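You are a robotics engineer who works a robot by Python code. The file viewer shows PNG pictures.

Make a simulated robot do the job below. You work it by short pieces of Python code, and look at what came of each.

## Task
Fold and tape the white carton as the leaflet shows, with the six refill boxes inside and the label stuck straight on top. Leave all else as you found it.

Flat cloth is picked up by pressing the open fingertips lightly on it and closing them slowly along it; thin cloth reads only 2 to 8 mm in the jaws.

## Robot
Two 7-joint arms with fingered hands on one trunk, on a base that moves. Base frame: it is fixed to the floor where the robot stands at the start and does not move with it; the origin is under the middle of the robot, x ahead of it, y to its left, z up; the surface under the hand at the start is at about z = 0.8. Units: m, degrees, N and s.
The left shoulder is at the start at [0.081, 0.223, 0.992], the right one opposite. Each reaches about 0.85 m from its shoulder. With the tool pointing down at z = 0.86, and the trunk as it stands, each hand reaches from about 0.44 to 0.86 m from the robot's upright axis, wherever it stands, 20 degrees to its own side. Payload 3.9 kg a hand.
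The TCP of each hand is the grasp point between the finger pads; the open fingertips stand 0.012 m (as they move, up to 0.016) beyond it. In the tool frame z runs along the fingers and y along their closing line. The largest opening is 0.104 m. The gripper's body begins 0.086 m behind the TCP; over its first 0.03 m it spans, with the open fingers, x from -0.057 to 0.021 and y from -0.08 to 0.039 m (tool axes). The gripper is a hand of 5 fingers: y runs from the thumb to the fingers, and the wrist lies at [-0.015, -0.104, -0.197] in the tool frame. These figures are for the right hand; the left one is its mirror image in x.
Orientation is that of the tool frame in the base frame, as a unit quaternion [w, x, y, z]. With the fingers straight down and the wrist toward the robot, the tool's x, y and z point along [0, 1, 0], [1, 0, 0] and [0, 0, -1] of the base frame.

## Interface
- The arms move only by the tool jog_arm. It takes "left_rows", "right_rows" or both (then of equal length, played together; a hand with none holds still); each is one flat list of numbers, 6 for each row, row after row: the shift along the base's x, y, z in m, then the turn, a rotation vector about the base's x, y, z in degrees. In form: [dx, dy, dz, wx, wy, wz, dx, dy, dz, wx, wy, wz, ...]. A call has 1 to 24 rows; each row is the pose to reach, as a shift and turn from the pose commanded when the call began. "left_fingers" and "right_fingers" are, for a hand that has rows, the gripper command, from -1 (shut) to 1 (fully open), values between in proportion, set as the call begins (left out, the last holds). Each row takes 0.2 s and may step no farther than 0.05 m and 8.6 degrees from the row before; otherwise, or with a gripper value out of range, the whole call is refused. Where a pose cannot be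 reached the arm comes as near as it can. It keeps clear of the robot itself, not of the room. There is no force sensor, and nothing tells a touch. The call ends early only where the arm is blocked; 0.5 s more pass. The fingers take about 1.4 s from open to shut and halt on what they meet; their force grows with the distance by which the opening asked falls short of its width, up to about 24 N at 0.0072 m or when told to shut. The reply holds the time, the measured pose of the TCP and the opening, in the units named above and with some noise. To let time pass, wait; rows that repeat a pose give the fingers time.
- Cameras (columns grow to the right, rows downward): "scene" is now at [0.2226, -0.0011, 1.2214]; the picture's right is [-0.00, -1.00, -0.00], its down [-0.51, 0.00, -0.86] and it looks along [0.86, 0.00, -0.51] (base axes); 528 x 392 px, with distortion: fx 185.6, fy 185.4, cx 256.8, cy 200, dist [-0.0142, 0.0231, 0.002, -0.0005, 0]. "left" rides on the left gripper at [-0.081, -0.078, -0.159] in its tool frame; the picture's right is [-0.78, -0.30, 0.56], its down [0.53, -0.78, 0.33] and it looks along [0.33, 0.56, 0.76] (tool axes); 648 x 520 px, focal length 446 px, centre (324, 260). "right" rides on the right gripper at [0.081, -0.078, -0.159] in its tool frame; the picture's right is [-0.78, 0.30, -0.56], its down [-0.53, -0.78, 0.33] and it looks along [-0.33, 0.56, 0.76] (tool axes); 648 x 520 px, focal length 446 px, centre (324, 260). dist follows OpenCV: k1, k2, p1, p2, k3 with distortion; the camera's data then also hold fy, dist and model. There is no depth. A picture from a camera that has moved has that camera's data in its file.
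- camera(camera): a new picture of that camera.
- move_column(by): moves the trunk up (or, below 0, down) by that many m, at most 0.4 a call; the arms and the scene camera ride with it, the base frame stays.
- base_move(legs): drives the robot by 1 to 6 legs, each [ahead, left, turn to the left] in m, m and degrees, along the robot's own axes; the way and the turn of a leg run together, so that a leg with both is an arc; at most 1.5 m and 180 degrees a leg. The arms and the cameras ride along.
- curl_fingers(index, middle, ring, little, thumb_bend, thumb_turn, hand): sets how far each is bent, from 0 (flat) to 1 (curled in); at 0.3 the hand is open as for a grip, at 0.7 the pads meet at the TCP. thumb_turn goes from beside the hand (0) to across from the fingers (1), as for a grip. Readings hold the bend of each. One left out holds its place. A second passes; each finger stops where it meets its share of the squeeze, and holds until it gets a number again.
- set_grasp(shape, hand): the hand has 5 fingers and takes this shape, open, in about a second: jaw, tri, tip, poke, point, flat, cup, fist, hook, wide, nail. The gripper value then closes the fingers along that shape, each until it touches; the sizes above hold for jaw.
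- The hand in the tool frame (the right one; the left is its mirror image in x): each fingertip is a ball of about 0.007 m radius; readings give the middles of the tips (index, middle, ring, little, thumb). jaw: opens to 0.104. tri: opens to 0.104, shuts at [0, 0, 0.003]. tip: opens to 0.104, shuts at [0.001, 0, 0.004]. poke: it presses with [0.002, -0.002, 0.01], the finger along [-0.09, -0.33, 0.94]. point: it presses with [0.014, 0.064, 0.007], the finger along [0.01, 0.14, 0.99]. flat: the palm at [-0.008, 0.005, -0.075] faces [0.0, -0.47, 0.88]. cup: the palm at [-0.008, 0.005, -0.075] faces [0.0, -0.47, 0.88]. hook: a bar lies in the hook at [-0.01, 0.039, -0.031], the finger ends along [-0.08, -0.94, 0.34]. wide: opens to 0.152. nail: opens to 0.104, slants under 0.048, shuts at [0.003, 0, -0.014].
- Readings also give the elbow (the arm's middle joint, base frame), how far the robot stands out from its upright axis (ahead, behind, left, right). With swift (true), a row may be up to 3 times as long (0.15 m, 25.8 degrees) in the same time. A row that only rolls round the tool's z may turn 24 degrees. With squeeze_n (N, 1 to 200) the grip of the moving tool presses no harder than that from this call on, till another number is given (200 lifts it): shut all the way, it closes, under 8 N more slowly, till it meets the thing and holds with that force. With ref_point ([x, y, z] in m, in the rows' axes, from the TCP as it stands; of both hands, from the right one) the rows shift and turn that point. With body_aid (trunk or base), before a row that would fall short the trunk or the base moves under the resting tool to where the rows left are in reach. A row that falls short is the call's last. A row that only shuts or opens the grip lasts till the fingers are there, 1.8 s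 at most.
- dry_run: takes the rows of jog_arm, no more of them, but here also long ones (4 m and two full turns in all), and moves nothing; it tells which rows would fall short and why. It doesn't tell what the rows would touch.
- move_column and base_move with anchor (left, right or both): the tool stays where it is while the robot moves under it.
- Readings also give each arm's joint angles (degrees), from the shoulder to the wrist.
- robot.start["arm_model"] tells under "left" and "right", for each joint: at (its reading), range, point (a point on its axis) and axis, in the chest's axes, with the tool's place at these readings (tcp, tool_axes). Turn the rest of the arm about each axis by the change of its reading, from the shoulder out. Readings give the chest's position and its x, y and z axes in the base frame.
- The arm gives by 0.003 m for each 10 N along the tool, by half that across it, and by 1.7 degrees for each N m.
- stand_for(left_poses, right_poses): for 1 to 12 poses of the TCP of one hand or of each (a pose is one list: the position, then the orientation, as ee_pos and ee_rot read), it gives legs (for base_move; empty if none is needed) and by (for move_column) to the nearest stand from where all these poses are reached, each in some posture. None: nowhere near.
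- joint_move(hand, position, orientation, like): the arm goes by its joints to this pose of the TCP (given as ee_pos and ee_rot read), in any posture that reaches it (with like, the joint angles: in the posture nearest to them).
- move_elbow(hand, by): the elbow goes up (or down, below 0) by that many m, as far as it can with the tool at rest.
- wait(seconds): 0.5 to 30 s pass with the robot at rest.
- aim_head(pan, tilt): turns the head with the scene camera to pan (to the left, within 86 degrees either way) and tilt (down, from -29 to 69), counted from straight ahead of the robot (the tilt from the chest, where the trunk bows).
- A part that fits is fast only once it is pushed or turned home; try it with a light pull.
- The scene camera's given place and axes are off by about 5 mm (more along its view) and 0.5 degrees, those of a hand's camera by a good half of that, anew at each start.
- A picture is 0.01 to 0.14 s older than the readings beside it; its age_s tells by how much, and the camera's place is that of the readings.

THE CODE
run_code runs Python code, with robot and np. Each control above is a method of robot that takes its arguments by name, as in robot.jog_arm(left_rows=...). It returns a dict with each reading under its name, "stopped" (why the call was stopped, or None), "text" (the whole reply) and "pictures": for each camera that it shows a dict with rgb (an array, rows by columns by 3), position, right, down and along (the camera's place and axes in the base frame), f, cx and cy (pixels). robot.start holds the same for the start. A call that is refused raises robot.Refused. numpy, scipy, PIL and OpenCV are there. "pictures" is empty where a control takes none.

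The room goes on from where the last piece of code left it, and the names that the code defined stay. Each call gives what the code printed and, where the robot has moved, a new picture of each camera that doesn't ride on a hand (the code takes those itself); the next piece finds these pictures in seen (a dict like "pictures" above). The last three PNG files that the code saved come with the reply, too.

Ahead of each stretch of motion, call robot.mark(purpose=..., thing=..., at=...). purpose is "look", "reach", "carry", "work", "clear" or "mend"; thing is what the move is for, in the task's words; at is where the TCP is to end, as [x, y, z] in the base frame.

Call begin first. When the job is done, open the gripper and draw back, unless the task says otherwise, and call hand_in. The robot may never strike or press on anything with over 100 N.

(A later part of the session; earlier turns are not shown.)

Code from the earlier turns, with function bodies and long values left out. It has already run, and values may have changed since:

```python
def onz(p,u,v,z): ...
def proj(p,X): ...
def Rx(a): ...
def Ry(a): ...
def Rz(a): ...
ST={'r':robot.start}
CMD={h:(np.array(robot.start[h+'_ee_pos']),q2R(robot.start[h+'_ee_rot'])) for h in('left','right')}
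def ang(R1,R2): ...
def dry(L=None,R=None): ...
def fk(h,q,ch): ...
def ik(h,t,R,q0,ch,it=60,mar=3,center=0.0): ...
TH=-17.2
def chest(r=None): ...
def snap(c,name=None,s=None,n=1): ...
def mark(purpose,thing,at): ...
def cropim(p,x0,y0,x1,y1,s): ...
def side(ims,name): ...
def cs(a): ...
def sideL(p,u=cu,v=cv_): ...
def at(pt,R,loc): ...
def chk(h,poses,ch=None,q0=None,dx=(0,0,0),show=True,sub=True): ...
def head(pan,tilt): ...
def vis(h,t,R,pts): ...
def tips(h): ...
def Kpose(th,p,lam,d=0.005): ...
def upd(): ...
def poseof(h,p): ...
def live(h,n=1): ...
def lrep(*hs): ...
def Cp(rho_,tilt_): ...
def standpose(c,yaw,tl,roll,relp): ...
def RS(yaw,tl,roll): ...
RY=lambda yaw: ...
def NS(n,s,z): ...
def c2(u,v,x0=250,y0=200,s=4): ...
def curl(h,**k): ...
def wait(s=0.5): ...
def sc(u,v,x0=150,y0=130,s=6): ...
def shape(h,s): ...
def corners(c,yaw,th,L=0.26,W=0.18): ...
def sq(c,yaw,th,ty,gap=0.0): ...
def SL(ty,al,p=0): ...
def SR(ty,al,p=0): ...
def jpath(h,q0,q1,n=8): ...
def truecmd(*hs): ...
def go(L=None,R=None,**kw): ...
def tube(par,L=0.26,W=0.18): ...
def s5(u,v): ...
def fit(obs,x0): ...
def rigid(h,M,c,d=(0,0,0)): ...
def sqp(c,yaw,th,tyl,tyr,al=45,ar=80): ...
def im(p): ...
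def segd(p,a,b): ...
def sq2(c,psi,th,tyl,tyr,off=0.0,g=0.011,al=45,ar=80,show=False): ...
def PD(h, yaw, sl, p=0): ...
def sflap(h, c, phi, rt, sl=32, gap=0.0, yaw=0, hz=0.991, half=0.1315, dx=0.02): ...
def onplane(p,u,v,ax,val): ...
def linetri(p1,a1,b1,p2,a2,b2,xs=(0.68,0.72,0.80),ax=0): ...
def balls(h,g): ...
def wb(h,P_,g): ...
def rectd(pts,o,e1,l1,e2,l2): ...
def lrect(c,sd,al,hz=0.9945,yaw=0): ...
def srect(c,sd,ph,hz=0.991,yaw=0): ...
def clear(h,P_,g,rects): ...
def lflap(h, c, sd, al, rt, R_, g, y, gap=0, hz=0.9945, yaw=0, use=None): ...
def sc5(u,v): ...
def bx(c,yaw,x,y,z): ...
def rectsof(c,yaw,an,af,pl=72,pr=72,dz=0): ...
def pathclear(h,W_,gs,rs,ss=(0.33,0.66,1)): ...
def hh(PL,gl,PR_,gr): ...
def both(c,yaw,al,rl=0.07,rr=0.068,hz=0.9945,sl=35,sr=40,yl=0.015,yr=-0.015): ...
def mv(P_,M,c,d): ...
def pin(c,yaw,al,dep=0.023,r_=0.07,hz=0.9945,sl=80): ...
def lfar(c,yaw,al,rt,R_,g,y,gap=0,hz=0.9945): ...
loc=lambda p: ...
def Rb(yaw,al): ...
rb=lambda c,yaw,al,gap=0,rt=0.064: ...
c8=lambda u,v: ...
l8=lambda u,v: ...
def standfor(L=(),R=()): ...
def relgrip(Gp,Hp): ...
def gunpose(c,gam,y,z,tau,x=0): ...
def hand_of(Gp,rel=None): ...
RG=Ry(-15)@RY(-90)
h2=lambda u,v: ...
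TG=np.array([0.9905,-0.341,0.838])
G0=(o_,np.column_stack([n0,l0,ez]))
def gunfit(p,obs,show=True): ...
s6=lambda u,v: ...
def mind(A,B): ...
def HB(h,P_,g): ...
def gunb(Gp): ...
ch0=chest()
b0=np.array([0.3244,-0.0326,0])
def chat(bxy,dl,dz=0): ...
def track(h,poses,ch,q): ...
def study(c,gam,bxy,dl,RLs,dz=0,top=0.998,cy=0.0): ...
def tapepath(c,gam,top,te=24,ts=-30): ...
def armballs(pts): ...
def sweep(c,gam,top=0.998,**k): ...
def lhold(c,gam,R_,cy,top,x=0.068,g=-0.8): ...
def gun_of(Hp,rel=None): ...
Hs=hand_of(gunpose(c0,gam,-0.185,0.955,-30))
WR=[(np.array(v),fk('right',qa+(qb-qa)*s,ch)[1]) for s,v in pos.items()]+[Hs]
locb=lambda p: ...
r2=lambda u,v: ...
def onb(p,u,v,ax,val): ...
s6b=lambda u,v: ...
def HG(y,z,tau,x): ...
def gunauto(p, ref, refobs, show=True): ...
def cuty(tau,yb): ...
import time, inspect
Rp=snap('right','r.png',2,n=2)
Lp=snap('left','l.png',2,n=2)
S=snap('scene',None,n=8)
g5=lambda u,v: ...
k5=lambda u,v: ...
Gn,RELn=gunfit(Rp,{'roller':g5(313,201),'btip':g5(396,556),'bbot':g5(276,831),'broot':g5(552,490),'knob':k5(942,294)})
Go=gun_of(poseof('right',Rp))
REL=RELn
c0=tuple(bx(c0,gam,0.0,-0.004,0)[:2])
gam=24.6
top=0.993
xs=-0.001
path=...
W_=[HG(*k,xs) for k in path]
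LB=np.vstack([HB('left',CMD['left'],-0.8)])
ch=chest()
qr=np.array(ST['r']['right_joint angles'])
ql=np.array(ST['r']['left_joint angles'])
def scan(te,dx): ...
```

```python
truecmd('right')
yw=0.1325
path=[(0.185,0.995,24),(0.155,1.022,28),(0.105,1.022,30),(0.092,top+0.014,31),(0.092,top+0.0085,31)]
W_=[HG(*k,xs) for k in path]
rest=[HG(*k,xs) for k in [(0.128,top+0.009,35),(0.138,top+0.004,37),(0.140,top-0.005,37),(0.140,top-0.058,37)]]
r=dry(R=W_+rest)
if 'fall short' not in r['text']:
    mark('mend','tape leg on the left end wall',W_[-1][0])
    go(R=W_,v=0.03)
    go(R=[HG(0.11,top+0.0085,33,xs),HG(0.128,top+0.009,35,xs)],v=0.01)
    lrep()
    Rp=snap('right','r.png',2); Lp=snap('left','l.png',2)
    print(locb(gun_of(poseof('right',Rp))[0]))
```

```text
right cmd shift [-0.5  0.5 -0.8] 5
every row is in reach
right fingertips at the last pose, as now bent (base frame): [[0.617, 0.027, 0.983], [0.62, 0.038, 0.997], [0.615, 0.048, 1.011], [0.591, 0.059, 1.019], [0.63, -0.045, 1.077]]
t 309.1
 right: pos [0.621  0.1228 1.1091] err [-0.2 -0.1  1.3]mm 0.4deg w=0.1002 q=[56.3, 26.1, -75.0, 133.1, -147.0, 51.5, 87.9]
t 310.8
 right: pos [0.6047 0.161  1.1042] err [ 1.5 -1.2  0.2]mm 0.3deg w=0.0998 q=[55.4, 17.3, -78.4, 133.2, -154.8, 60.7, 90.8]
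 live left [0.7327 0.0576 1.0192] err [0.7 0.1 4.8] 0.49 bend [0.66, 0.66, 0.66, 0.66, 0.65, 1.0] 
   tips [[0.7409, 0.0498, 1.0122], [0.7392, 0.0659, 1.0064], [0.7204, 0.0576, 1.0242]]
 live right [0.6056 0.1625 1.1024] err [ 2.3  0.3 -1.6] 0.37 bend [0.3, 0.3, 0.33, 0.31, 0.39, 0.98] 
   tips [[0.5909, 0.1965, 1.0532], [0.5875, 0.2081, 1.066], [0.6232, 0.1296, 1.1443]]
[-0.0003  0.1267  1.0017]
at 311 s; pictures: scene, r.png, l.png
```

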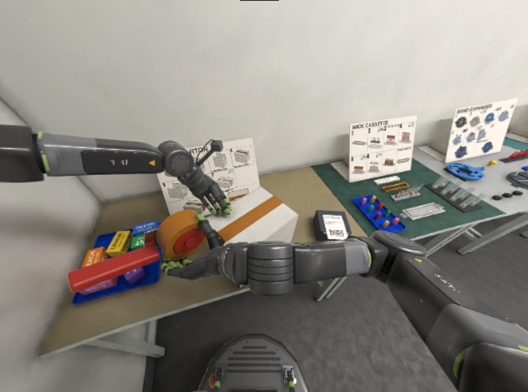

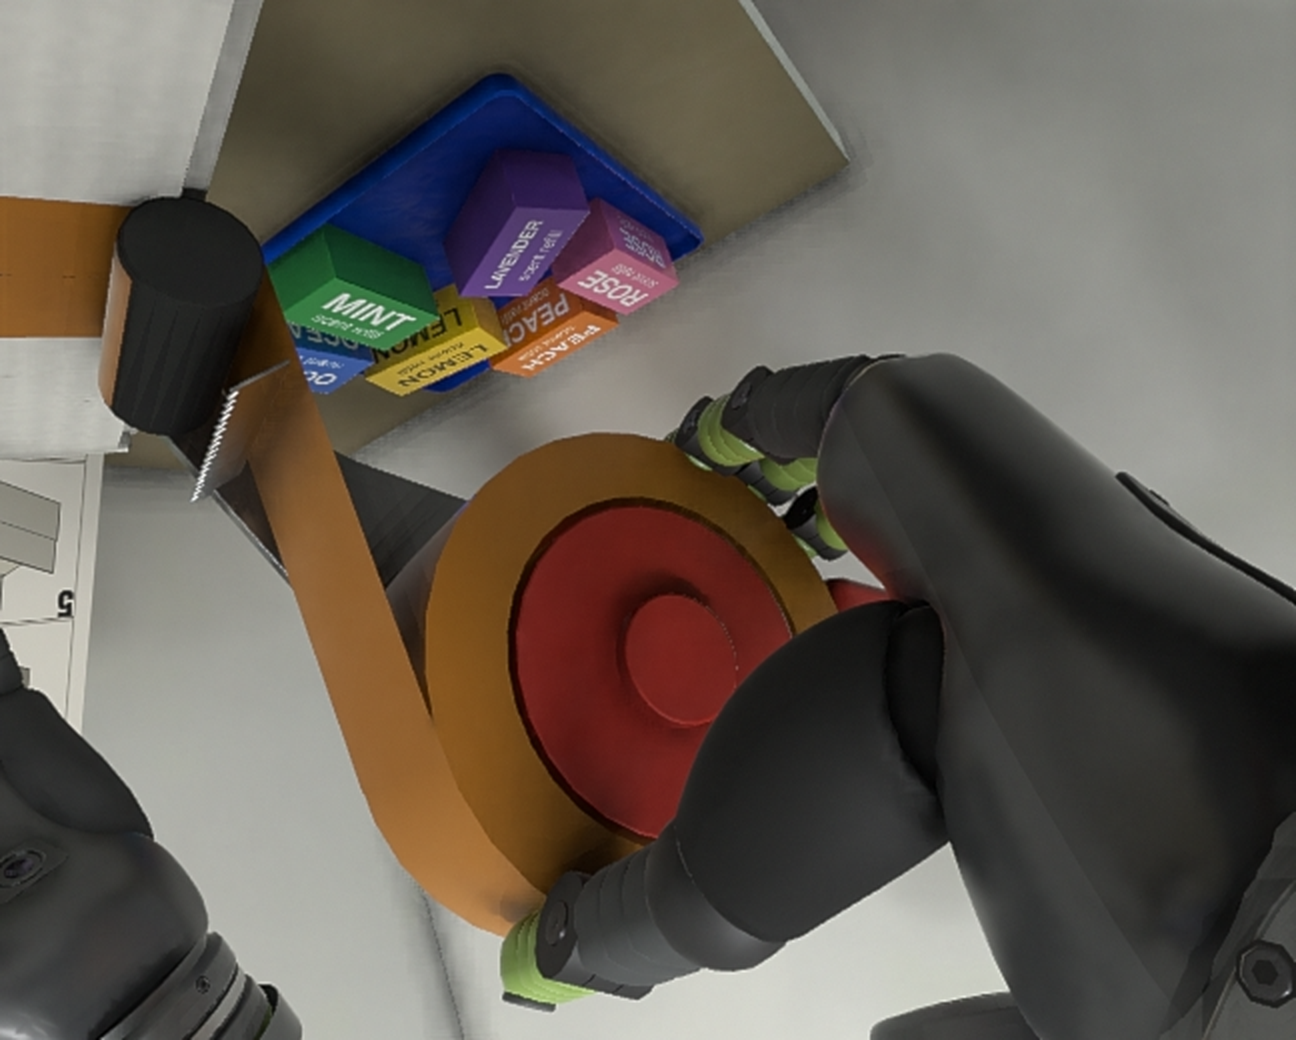

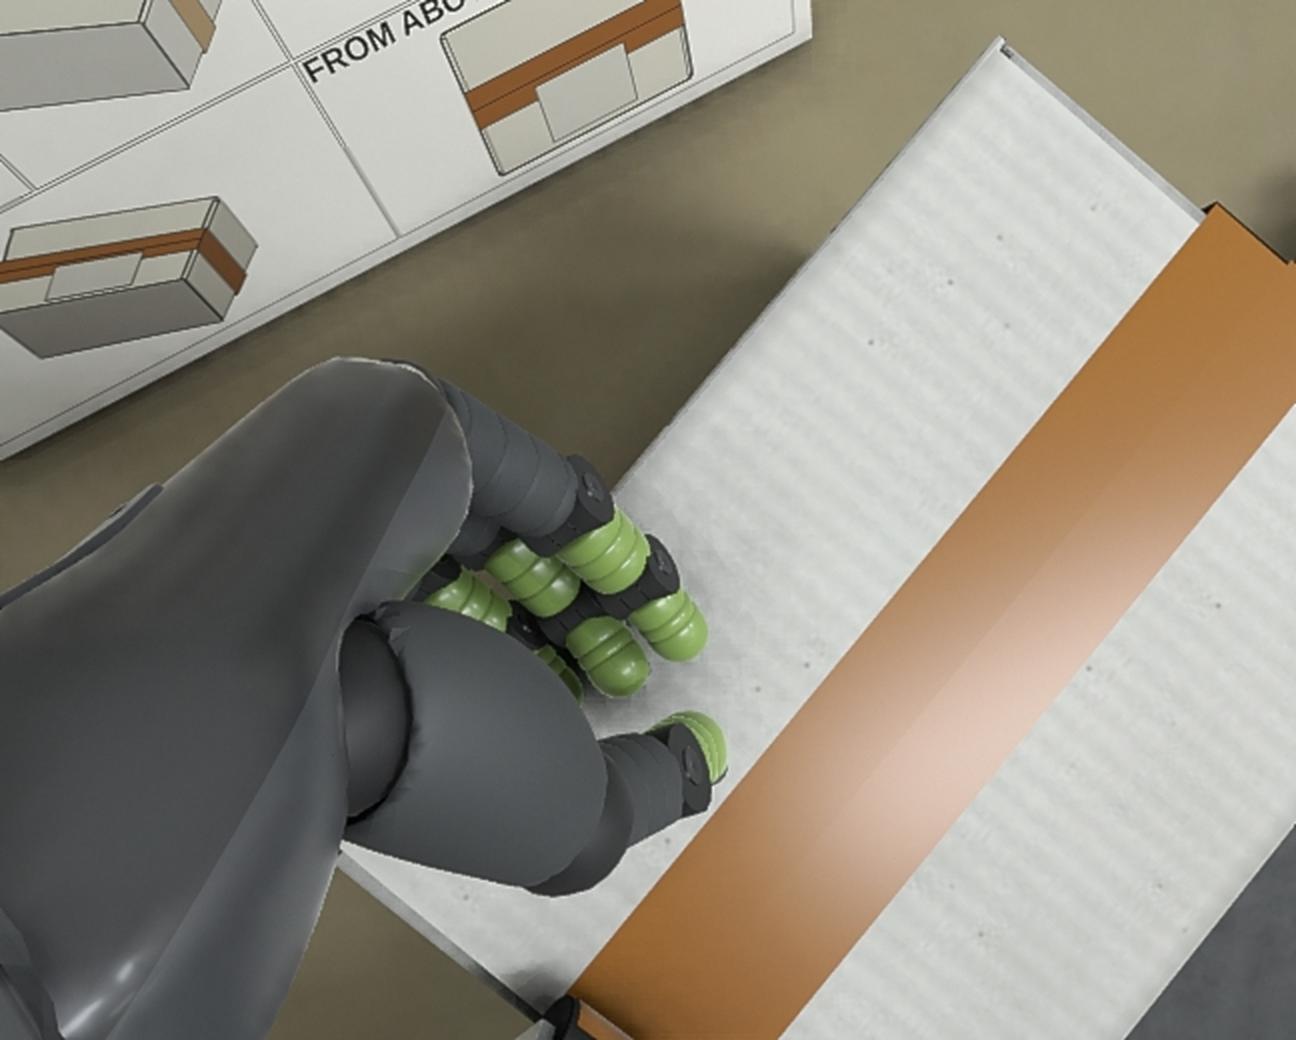

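```python
W_=[HG(0.1355,top+0.006,36,xs),HG(0.139,top,37,xs),HG(0.140,top-0.008,37,xs),HG(0.140,top-0.028,37,xs)]
mark('mend','tape leg on the left end wall',W_[-1][0])
go(R=W_,v=0.007)
lrep()
Rp=snap('right','r.png',2); Lp=snap('left','l.png',2)
print(locb(gun_of(poseof('right',Rp))[0]))
```

```text
t 313.0
 right: pos [0.5959 0.1787 1.0632] err [-0.9  2.4 -1.4]mm 0.6deg w=0.0991 q=[50.6, 15.8, -83.5, 130.3, -162.8, 59.1, 90.4]
 live left [0.7328 0.0578 1.0194] err [0.9 0.3 5. ] 0.53 bend [0.66, 0.66, 0.66, 0.66, 0.65, 1.0] 
   tips [[0.7411, 0.05, 1.0124], [0.7394, 0.0661, 1.0065], [0.7206, 0.0578, 1.0244]]
 live right [0.5966 0.1784 1.0635] err [-0.2  2.  -1.1] 0.43 bend [0.3, 0.3, 0.33, 0.31, 0.39, 0.96] 
   tips [[0.5809, 0.2116, 1.0126], [0.5802, 0.2231, 1.0262], [0.6153, 0.1439, 1.1044]]
[-0.0018  0.1426  0.9644]
at 313 s; pictures: scene, r.png, l.png
```

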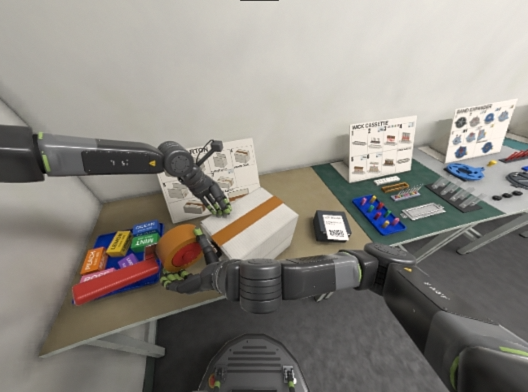

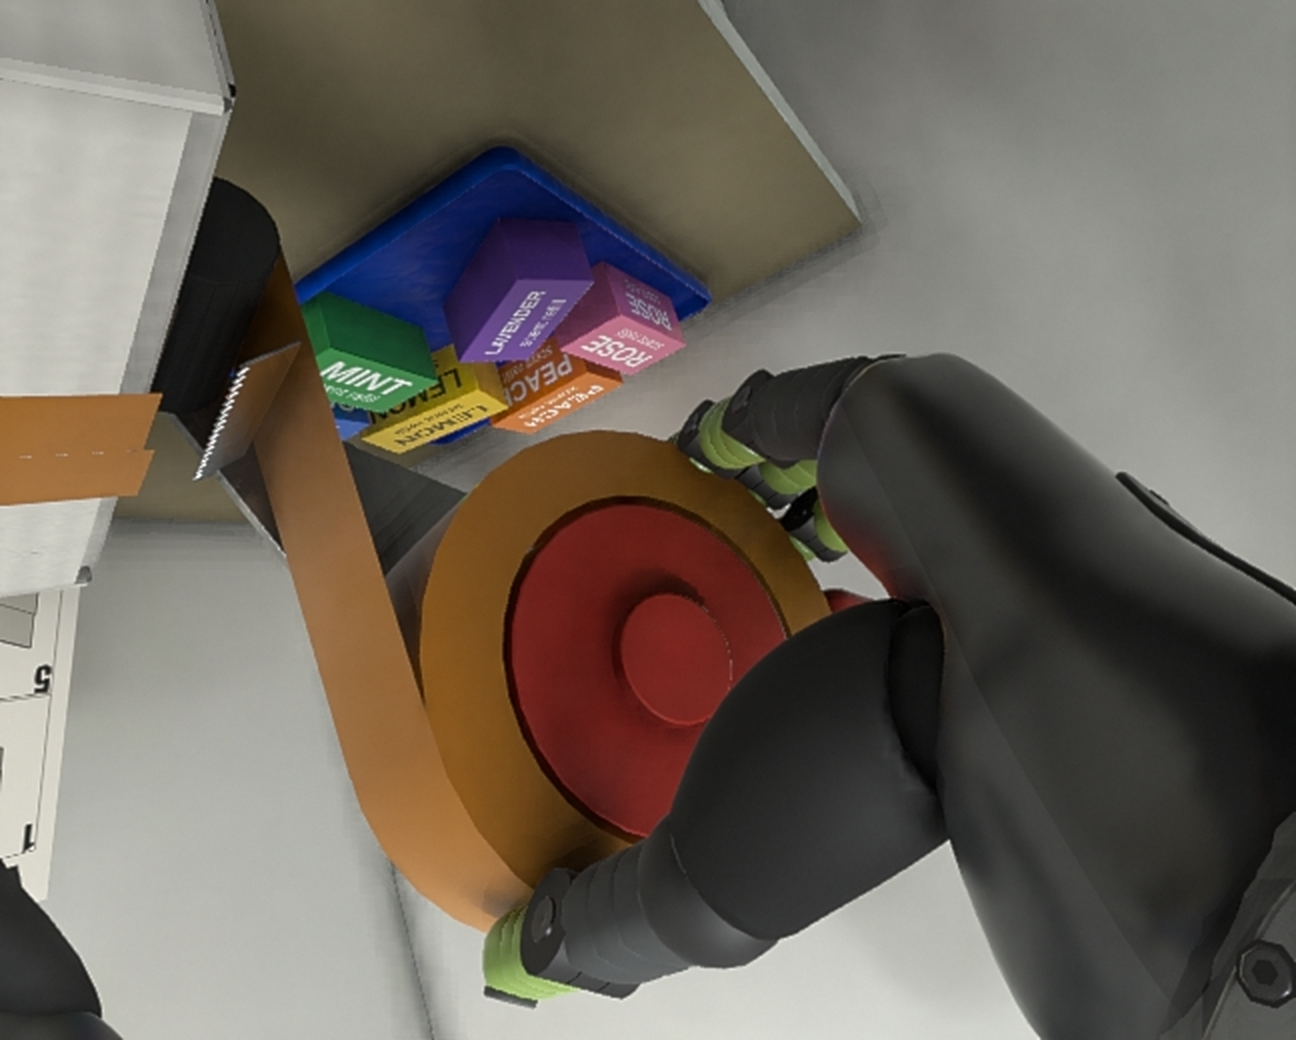

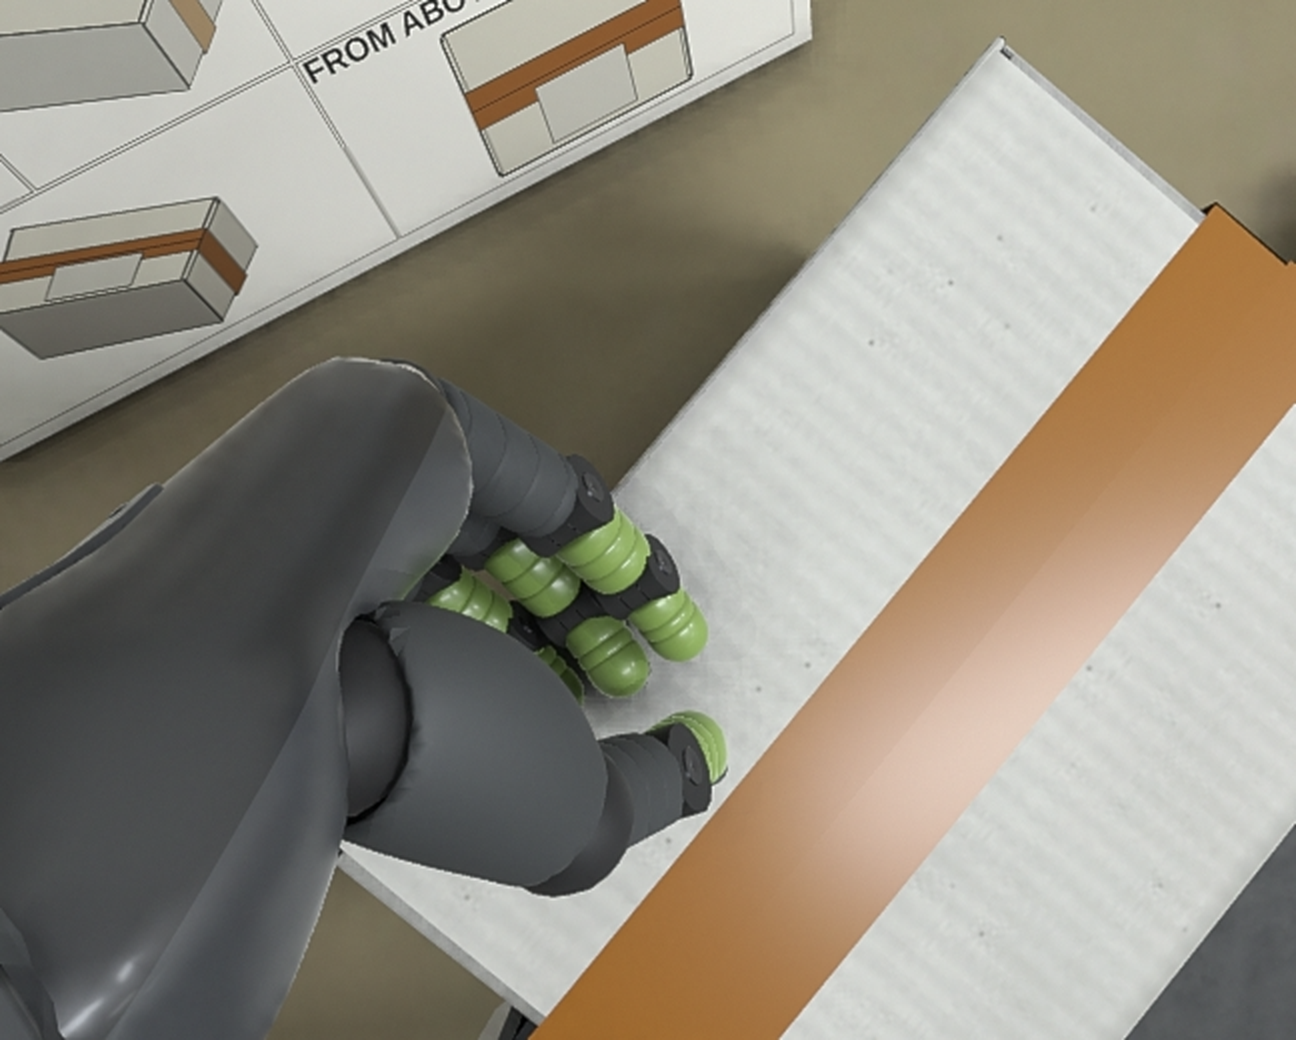

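```python
S=snap('scene',None,n=6); a_=cropim(S,175,205,255,285,8)
W_=[HG(0.1385,top-0.033,37,xs),HG(0.1385,top-0.058,37,xs)]
mark('mend','tape leg on the left end wall',W_[-1][0])
go(R=W_,v=0.007)
lrep()
Rp=snap('right','r.png',2); Lp=snap('left',None,2)
print(locb(gun_of(poseof('right',Rp))[0]))
S=snap('scene',None,n=6); side([a_,cropim(S,175,205,255,285,8)],'c1.png')
```

```text
t 314.3
 right: pos [0.5958 0.176  1.0326] err [-1.6  1.  -2. ]mm 0.7deg w=0.0994 q=[36.7, 16.0, -76.4, 127.8, -163.4, 57.3, 76.6]
 live left [0.7331 0.0583 1.0192] err [1.1 0.8 4.9] 0.58 bend [0.66, 0.66, 0.66, 0.66, 0.65, 1.0] 
   tips [[0.7413, 0.0505, 1.0123], [0.7396, 0.0666, 1.0064], [0.7208, 0.0583, 1.0242]]
 live right [0.5977 0.1775 1.0333] err [ 0.2  2.5 -1.3] 0.73 bend [0.29, 0.3, 0.33, 0.31, 0.39, 0.97] 
   tips [[0.5816, 0.2108, 0.9825], [0.581, 0.2223, 0.9962], [0.6166, 0.1429, 1.0741]]
[-0.0014  0.1418  0.9339]
at 314 s; pictures: scene, r.png, c1.png
```

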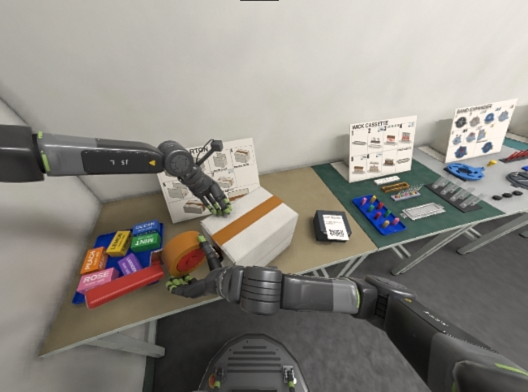

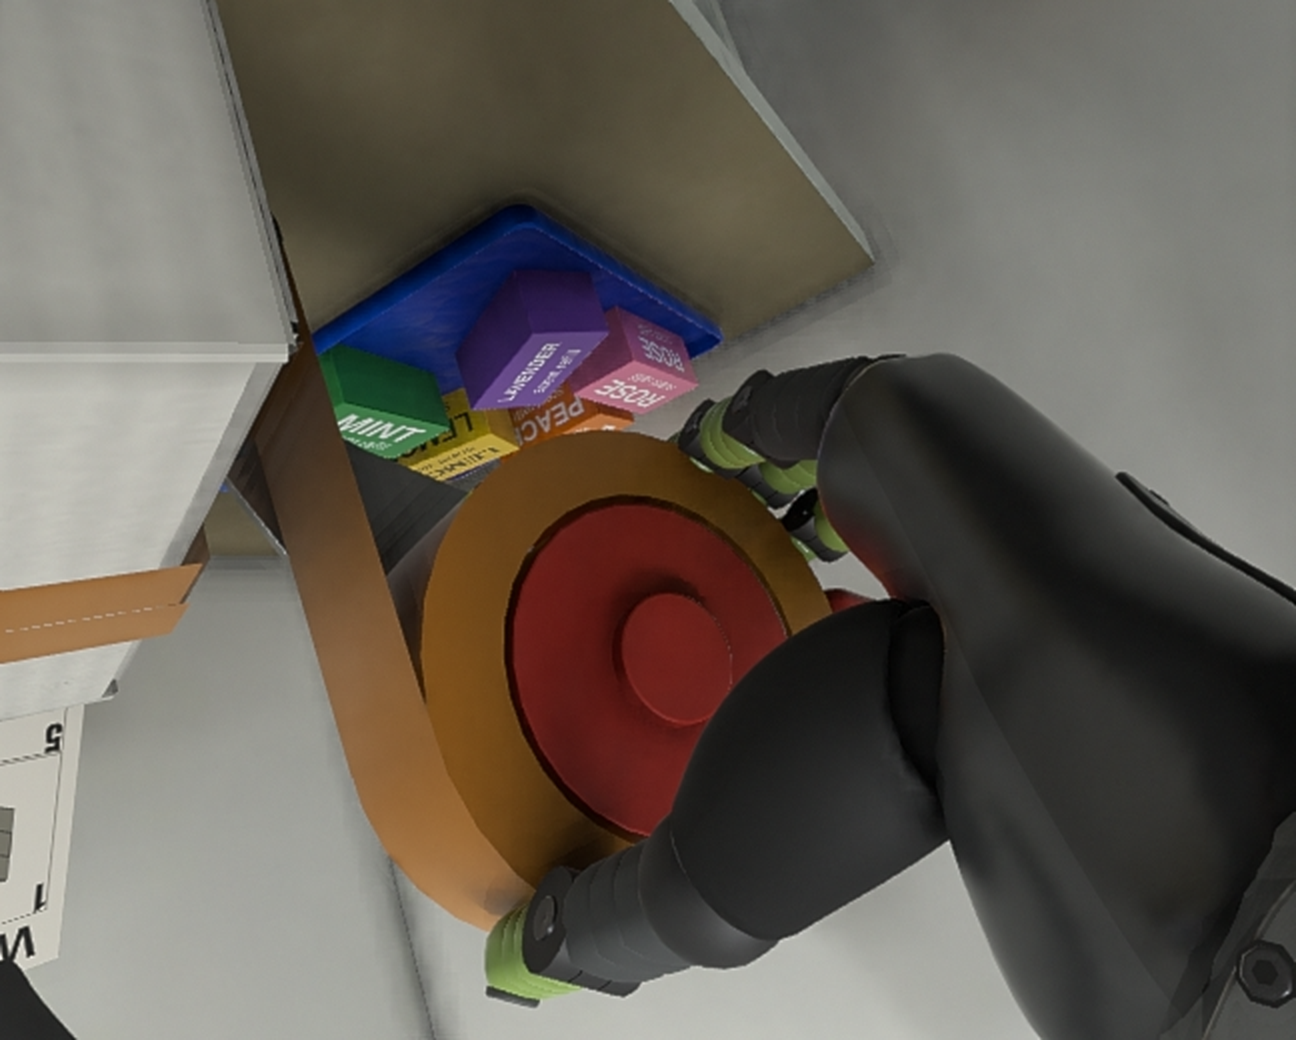

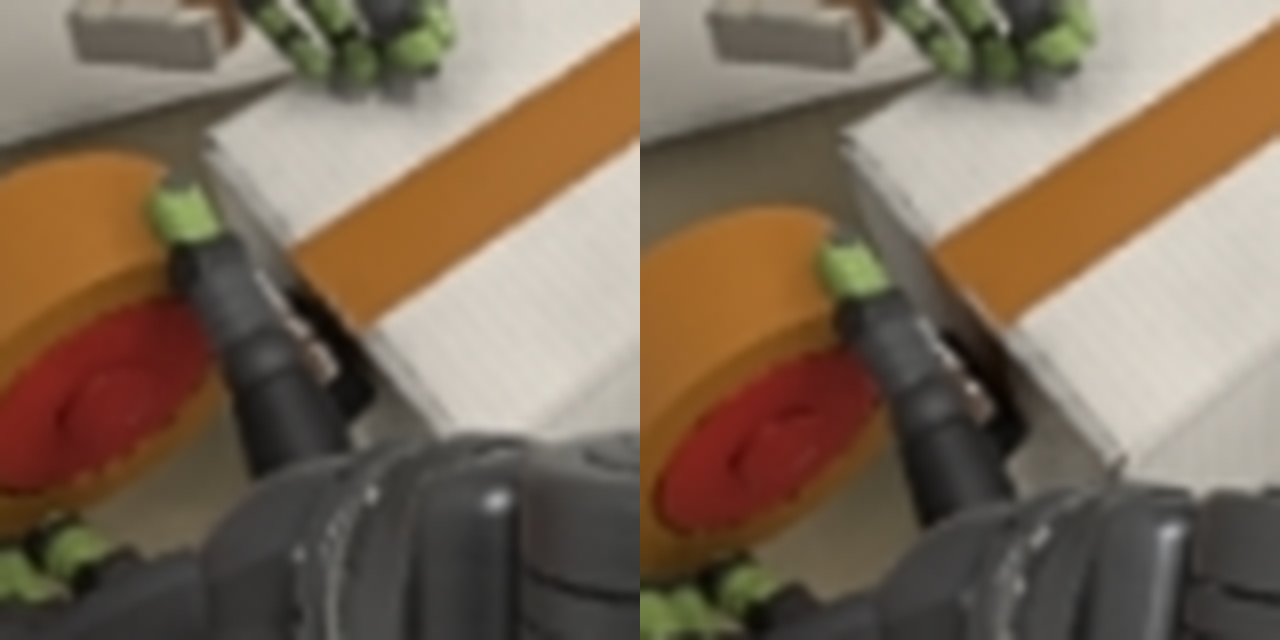

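```python
S=snap('scene',None,n=12); Rp=snap('right',None,n=3)
a_=cropim(S,200,225,240,270,18); a_=a_.point(lambda v:min(255,int((v/255)**0.65*255)))
side([a_,cropim(Rp,70,230,150,330,8)],'c1.png')
for z in (0.993,0.975,0.955,0.935):
    print(z,[((proj(S,bx(c0,gam,x,yw,z))-[200,225]+0.5)*18).round() for x in(-0.025,0.023)],[((proj(Rp,bx(c0,gam,x,yw+0.0005,z))-[70,230]+0.5)*8+[720,0]).round() for x in(-0.025,0.023)])
```

```text
0.993 [array([414., 425.]), array([253., 232.])] [array([1044.,  322.]), array([849., 636.])]
0.975 [array([429., 480.]), array([271., 290.])] [array([954., -87.]), array([780., 301.])]
0.955 [array([444., 539.]), array([289., 351.])] [array([ 858., -518.]), array([707., -55.])]
0.935 [array([459., 595.]), array([307., 409.])] [array([ 768., -926.]), array([ 636., -397.])]
at 314 s; pictures: c1.png
```

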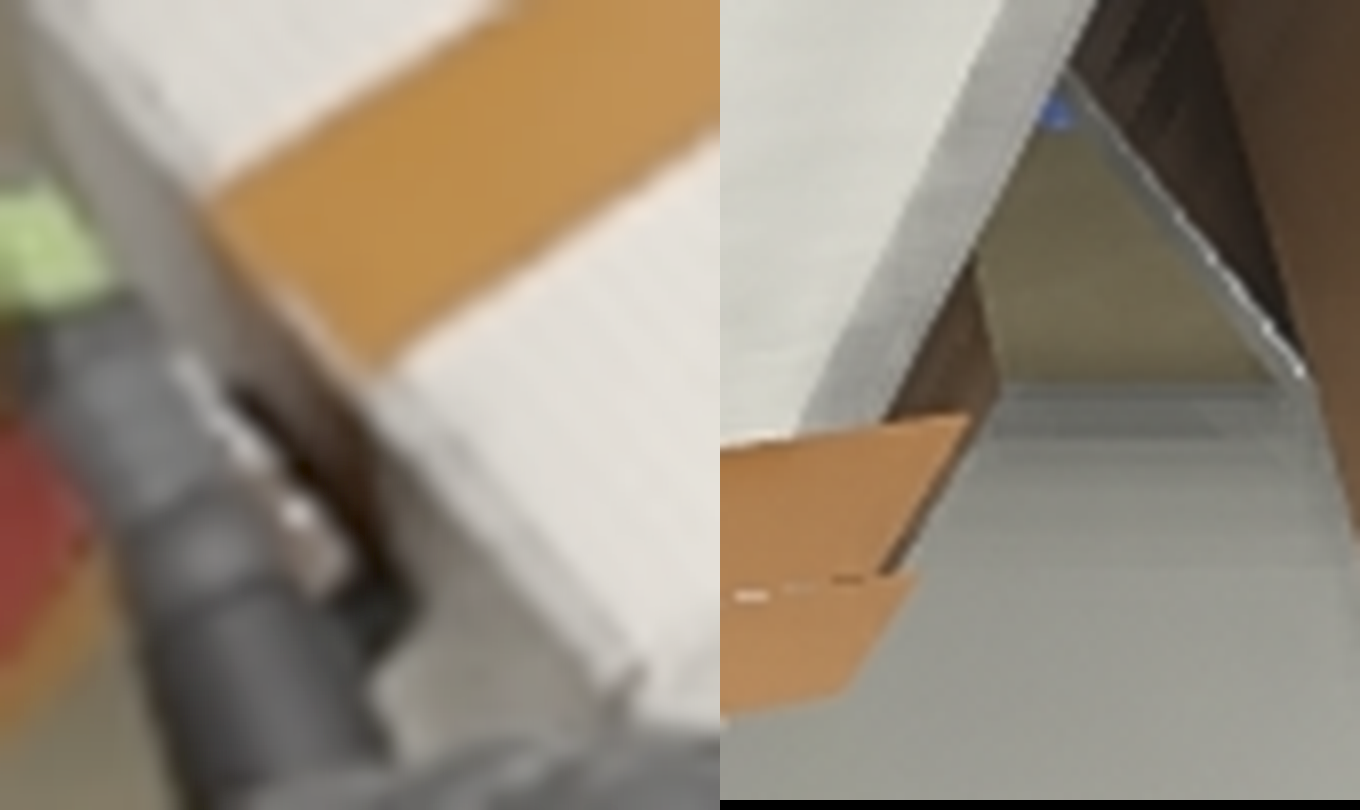

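```python
def wallcrop():
    S_=snap('scene',None,n=8); return cropim(S_,200,225,240,270,11).point(lambda v:min(255,int((v/255)**0.65*255)))
ims=[wallcrop()]
W_=[HG(0.1395,top-0.058,22,xs)]
mark('mend','cut the tape on the left end wall',HG(0.141,top-0.058,8,xs)[0])
go(R=W_,w=5); ims.append(wallcrop()); lrep('right')
go(R=[HG(0.141,top-0.058,8,xs)],w=5); ims.append(wallcrop()); lrep('right')
side(ims,'c1.png'); Rp=snap('right','r.png',2)
```

```text
t 315.5
 right: pos [0.6085 0.1518 1.0495] err [-0.1  1.3  0.2]mm 0.8deg w=0.0995 q=[35.4, 22.7, -70.0, 127.6, -151.1, 43.4, 78.3]
 live right [0.61   0.1527 1.047 ] err [ 1.3  2.2 -2.3] 0.79 bend [0.3, 0.3, 0.33, 0.31, 0.39, 0.97] 
   tips [[0.589, 0.1969, 1.0075], [0.5899, 0.2048, 1.0235], [0.6333, 0.1104, 1.0766]]
t 316.4
 right: pos [0.6189 0.1268 1.0559] err [-1.   0.9 -0.1]mm 1.1deg w=0.0995 q=[35.4, 29.0, -67.4, 125.3, -137.2, 28.8, 78.0]
 live right [0.62   0.1263 1.0546] err [ 0.1  0.5 -1.4] 1.12 bend [0.3, 0.3, 0.33, 0.31, 0.39, 0.97] 
   tips [[0.5963, 0.1772, 1.0277], [0.5982, 0.1821, 1.0455], [0.6458, 0.0788, 1.0715]]
at 316 s; pictures: scene, c1.png, r.png
```

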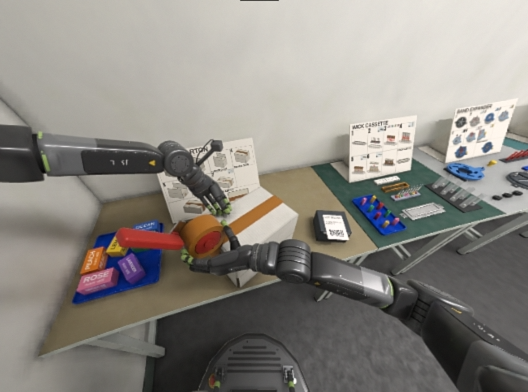

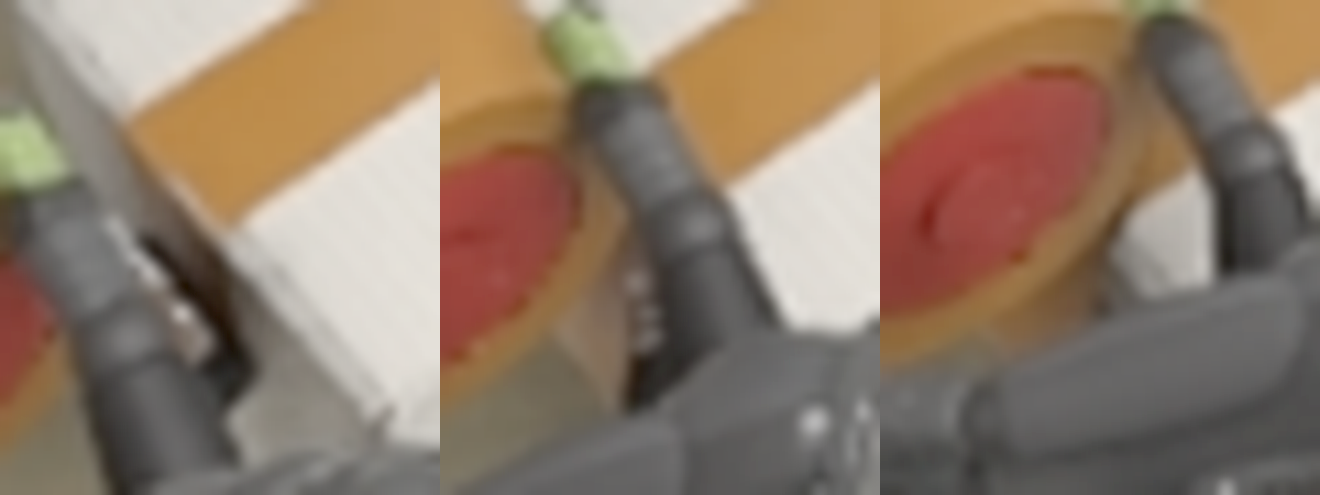

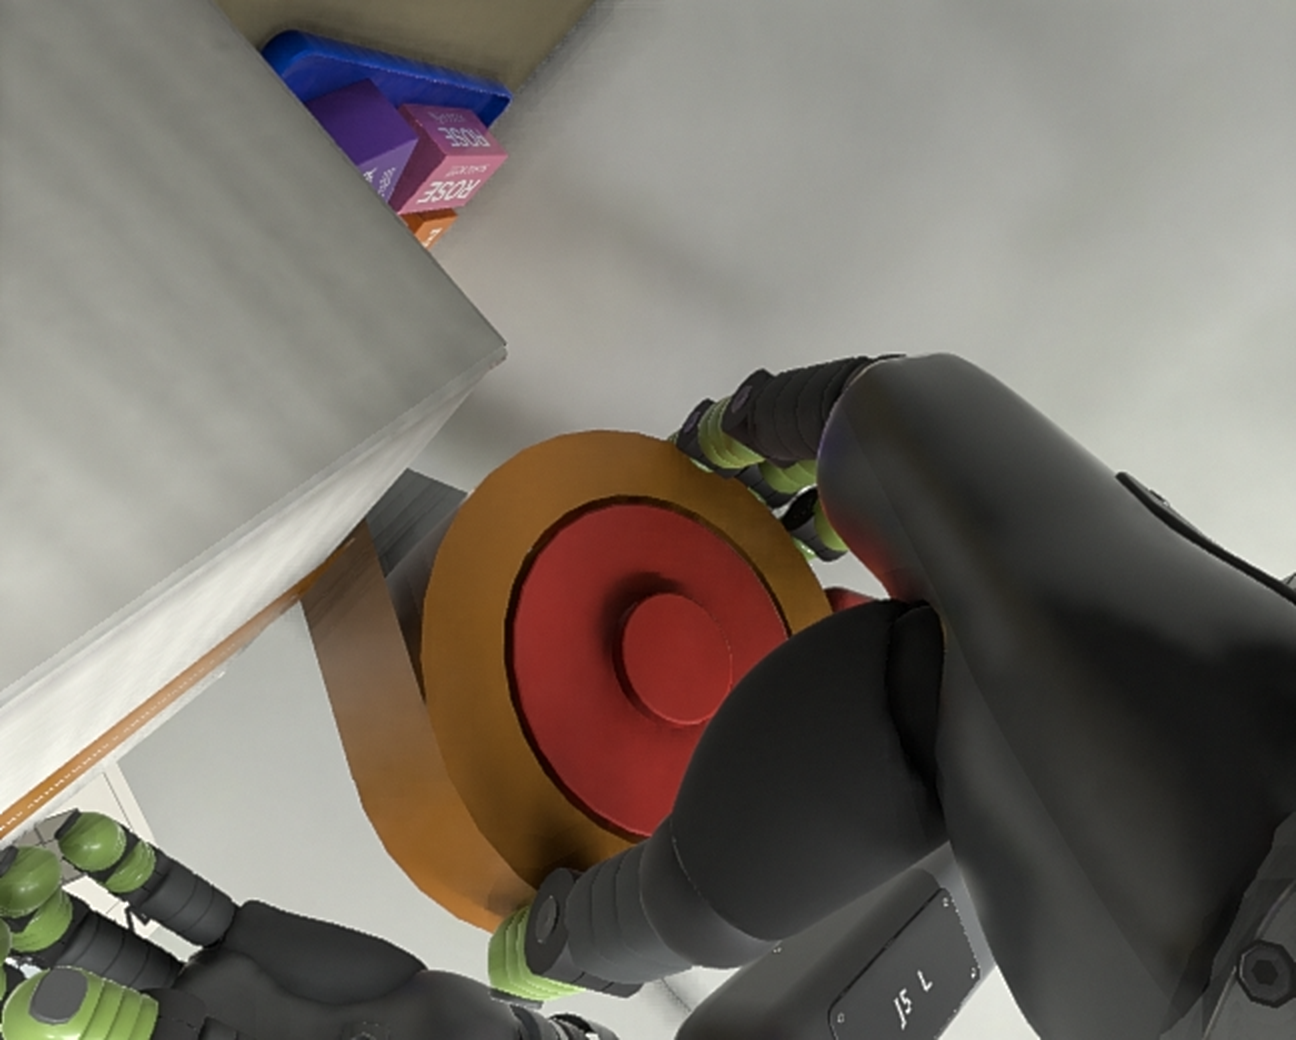

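```python
W_=[HG(0.152,top-0.058,6,xs),HG(0.175,top-0.052,14,xs),HG(0.195,top-0.04,26,xs)]
mark('clear','tape gun off the left end wall',W_[-1][0])
go(R=W_,v=0.012,w=5); lrep()
Rp=snap('right','r.png',2); S=snap('scene',None,n=8); cropim(S,185,195,265,285,10).save('c1.png')
```

```text
t 318.7
 right: pos [0.5819 0.2081 1.0627] err [-0.4  0.  -1.4]mm 0.4deg w=0.0994 q=[33.0, 10.4, -73.4, 128.7, -162.6, 57.6, 80.4]
 live left [0.7334 0.0584 1.019 ] err [1.4 0.9 4.6] 0.51 bend [0.66, 0.66, 0.66, 0.66, 0.65, 1.0] 
   tips [[0.7416, 0.0505, 1.012], [0.7399, 0.0667, 1.0061], [0.7211, 0.0584, 1.024]]
 live right [0.5833 0.2091 1.0642] err [1.1 1.1 0.1] 0.38 bend [0.3, 0.3, 0.33, 0.31, 0.39, 0.97] 
   tips [[0.5646, 0.2482, 1.0211], [0.5646, 0.2576, 1.0356], [0.604, 0.1703, 1.0987]]
at 319 s; pictures: scene, r.png, c1.png
```

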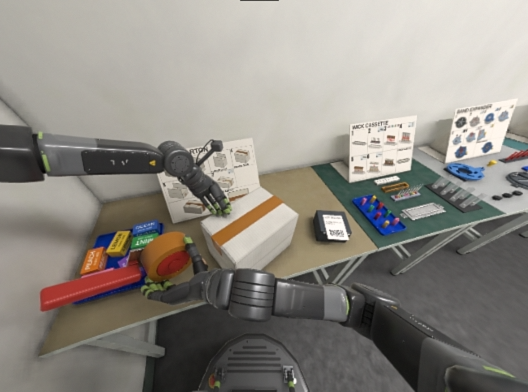

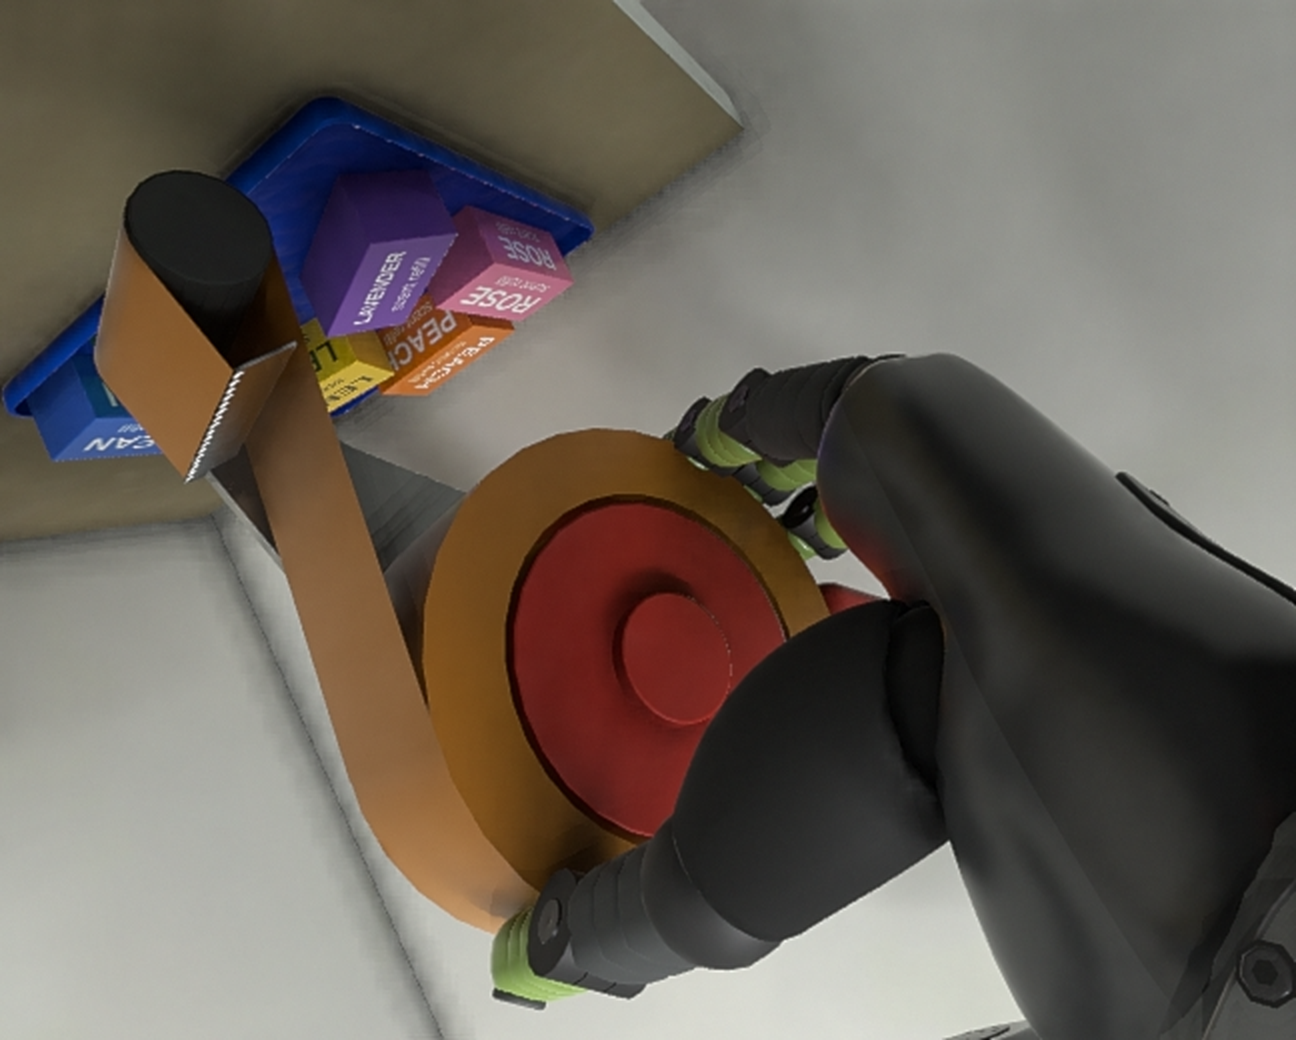

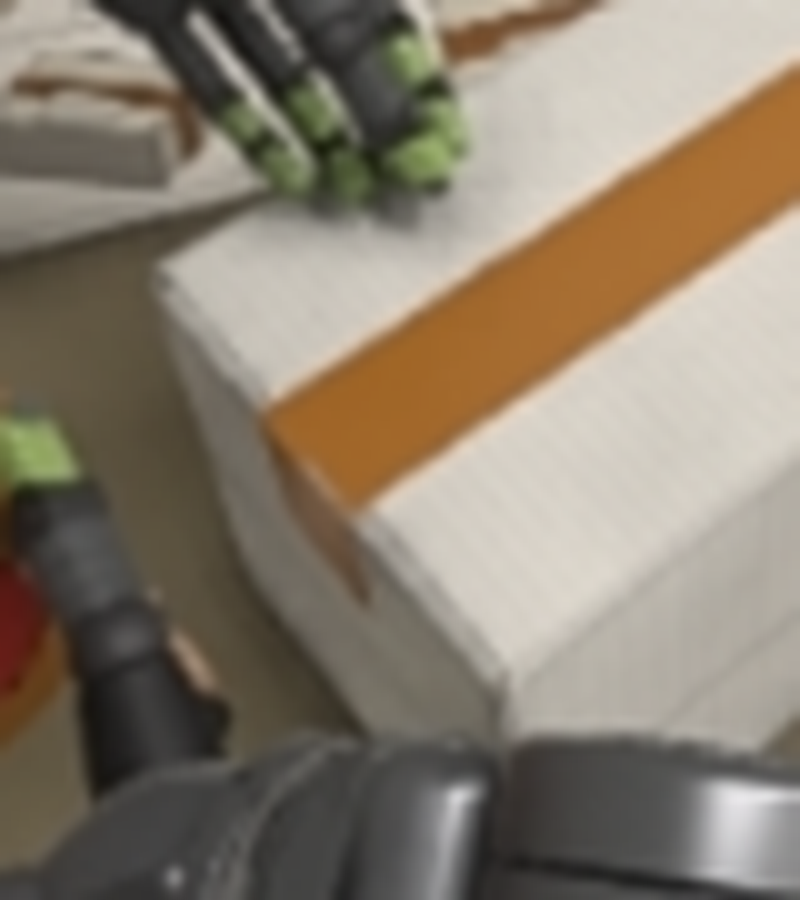

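```python
print(onb(S,185+36.8-0.45,195+61-0.45,1,yw),onb(S,185+35.8-0.45,195+51.5-0.45,1,yw))
print(robot.start['arm_model']['right']['range'],robot.start['arm_model']['left']['range'])
print(len(WR),[w_[0].round(3).tolist() for w_ in WR]); print(Hs, G0, RG, TG); print(chest())
```

```text
[0.0006 0.1325 0.9123] [-0.0132  0.1325  0.9904]
[[-66.0, 170.0], [-23.0, 147.0], [-147.0, 147.0], [2.0, 144.0], [-164.0, 164.0], [-115.0, 115.0], [-172.0, 172.0]] [[-66.0, 170.0], [-23.0, 147.0], [-147.0, 147.0], [2.0, 144.0], [-164.0, 164.0], [-115.0, 115.0], [-172.0, 172.0]]
8 [[0.97, -0.34, 0.925], [0.955, -0.335, 0.975], [0.925, -0.325, 1.015], [0.89, -0.315, 1.04], [0.86, -0.3, 1.06], [0.835, -0.28, 1.07], [0.812, -0.258, 1.068], [0.79, -0.235, 1.057]]
(array([ 0.7895, -0.2355,  1.0565]), array([[-0.2792, -0.3823,  0.8809],
       [ 0.2262,  0.8653,  0.4472],
       [-0.9332,  0.3241, -0.1551]])) (array([ 1.1076, -0.3617,  0.828 ]), array([[ 0.9828, -0.1846,  0.    ],
       [-0.1846, -0.9828,  0.    ],
       [ 0.    ,  0.    ,  1.    ]])) [[ 0.9659  0.      0.2588]
 [ 0.     -1.      0.    ]
 [ 0.2588  0.     -0.9659]] [ 0.9905 -0.341   0.838 ]
(array([0.2334, 0.1159, 1.2673]), array([[ 0.9573,  0.2891,  0.0017],
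       [-0.2891,  0.9573,  0.0004],
       [-0.0015, -0.0009,  1.    ]]))
at 319 s; pictures: none, as the robot has not moved
```

```python
print(b0,ch0, TH)
def chest_at(xt,yt,hdT,z):
    # chest pose for base at T(xt,yt), heading hdT relative to the table
    return (np.array([xt,yt,0])+Rz(hdT)@[-0.0265,-0.003,0]+[0,0,z],Rz(hdT))
print(chest_at(0.2586,0.111,-17,1.265)[0],chest()[0])
print('shoulder',fk('right',qr,chest())[2][:2],fk('left',ql,chest())[2][:2])
Mx=np.diag([1,-1,1.]); Fx=np.diag([-1,1,1.])
mirr=lambda P_:(Mx@P_[0],Mx@P_[1]@Fx)
Rb=np.column_stack([[0,0,-1.],[1,0,0],[0,1,0]]); Rb[:,0]=np.cross(Rb[:,1],Rb[:,2])
def fgrip(rho,be,al,g=-0.2,off=(0,0),press=0):
    R_=Ry(rho)@Rb@Ry(be)@Rx(al); B,nm=balls('right',g); p=B[:,:3]@R_.T
    mid=(p[nm.index('mtip')]+p[nm.index('itip')])/4+p[nm.index('ttip')]/2
    t=np.array([off[0]-mid[0],-0.133+press-(p[:,1]+B[:,3]).max(),off[1]-mid[2]])
    return t,R_
def fbox(s,sg,cA,gA,cB,gB,zA=0.94,zB=0.855):
    th=sg*180*s; M=Rz(gA+(gB-gA)*s)@Ry(th)
    pts=np.array([[x,0,z] for x in(-0.093,0.093) for z in(0.053,-0.14)])@Ry(th).T
    z=max(zA+(zB-zA)*s,0.8-pts[:,2].min())+(0.012 if 0<s<1 else 0)
    c=np.array(cA)+(np.array(cB)-np.array(cA))*s
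    return np.array([c[0],c[1],z]),M
rng=np.random.default_rng(0)
def iks(h,P_,ch,n=6):
    out=[]
    for q0 in [[40,20,-40,90,0,0,0],[40,20,-70,110,-120,50,60],[40,40,-40,100,100,40,-60],[70,40,-90,80,-100,60,-80],[20,30,0,100,60,-40,60],[50,50,-60,110,0,60,0]][:n]:
        q,ep,er,_=ik(h,*P_,q0,ch,center=6)
        if ep*1000+er<1 and all(np.abs(q-o).max()>25 for o in out): out.append(q)
    return out
t0=time.time(); res=[]
chF=chest_at(0.30,0.0,0,1.18)
for sg in(1,-1):
  for rho in range(0,360,30):
    for be in(-20,0,20):
        gp=fgrip(rho,be,0); W_=[]
        for s in np.linspace(0,1,7):
            c_,M=fbox(s,sg,(0.70,0),0,(0.70,0),0); W_.append((c_+M@gp[0],M@gp[1]))
        zmin=min((lambda b:(b[:,2]-b[:,3])[b[:,0]+b[:,3]>0.555].min())(HB('right',P_,-0.2)) for P_ in W_)
        if zmin<0.805: continue
        best=None
        for q in iks('right',W_[0],chF,3):
            o=track('right',W_[1:],chF,q); e=max(k[1] for k in o)
            if best is None or e<best[0]: best=(e,q,o)
        if best: print(sg,rho,be,round(zmin,3),round(best[0],1),best[1].round().astype(int),best[2][2][0].round().astype(int),best[2][-1][0].round().astype(int))
print(time.time()-t0)
```

```text
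[ 0.3244 -0.0326  0.    ] (array([ 0.3087, -0.0333,  1.1767]), array([[ 0.9992, -0.0037,  0.0391],
       [ 0.0036,  1.    ,  0.0001],
       [-0.0391,  0.    ,  0.9992]])) -17.2
[0.2324 0.1159 1.265 ] [0.2334 0.1159 1.2673]
shoulder [[ 0.2249 -0.041   1.2677]
 [ 0.2047 -0.1075  1.2678]] [[0.3137 0.253  1.2671]
 [0.3338 0.3195 1.2669]]
1 0 20 0.807 0.0 [ -7  17   3  98 126 -53   2] [  4  46 -12 117  84 -65 134] [ 61  41 -84  62 145 -98 167]
2.9328980445861816
at 319 s; pictures: none, as the robot has not moved
```

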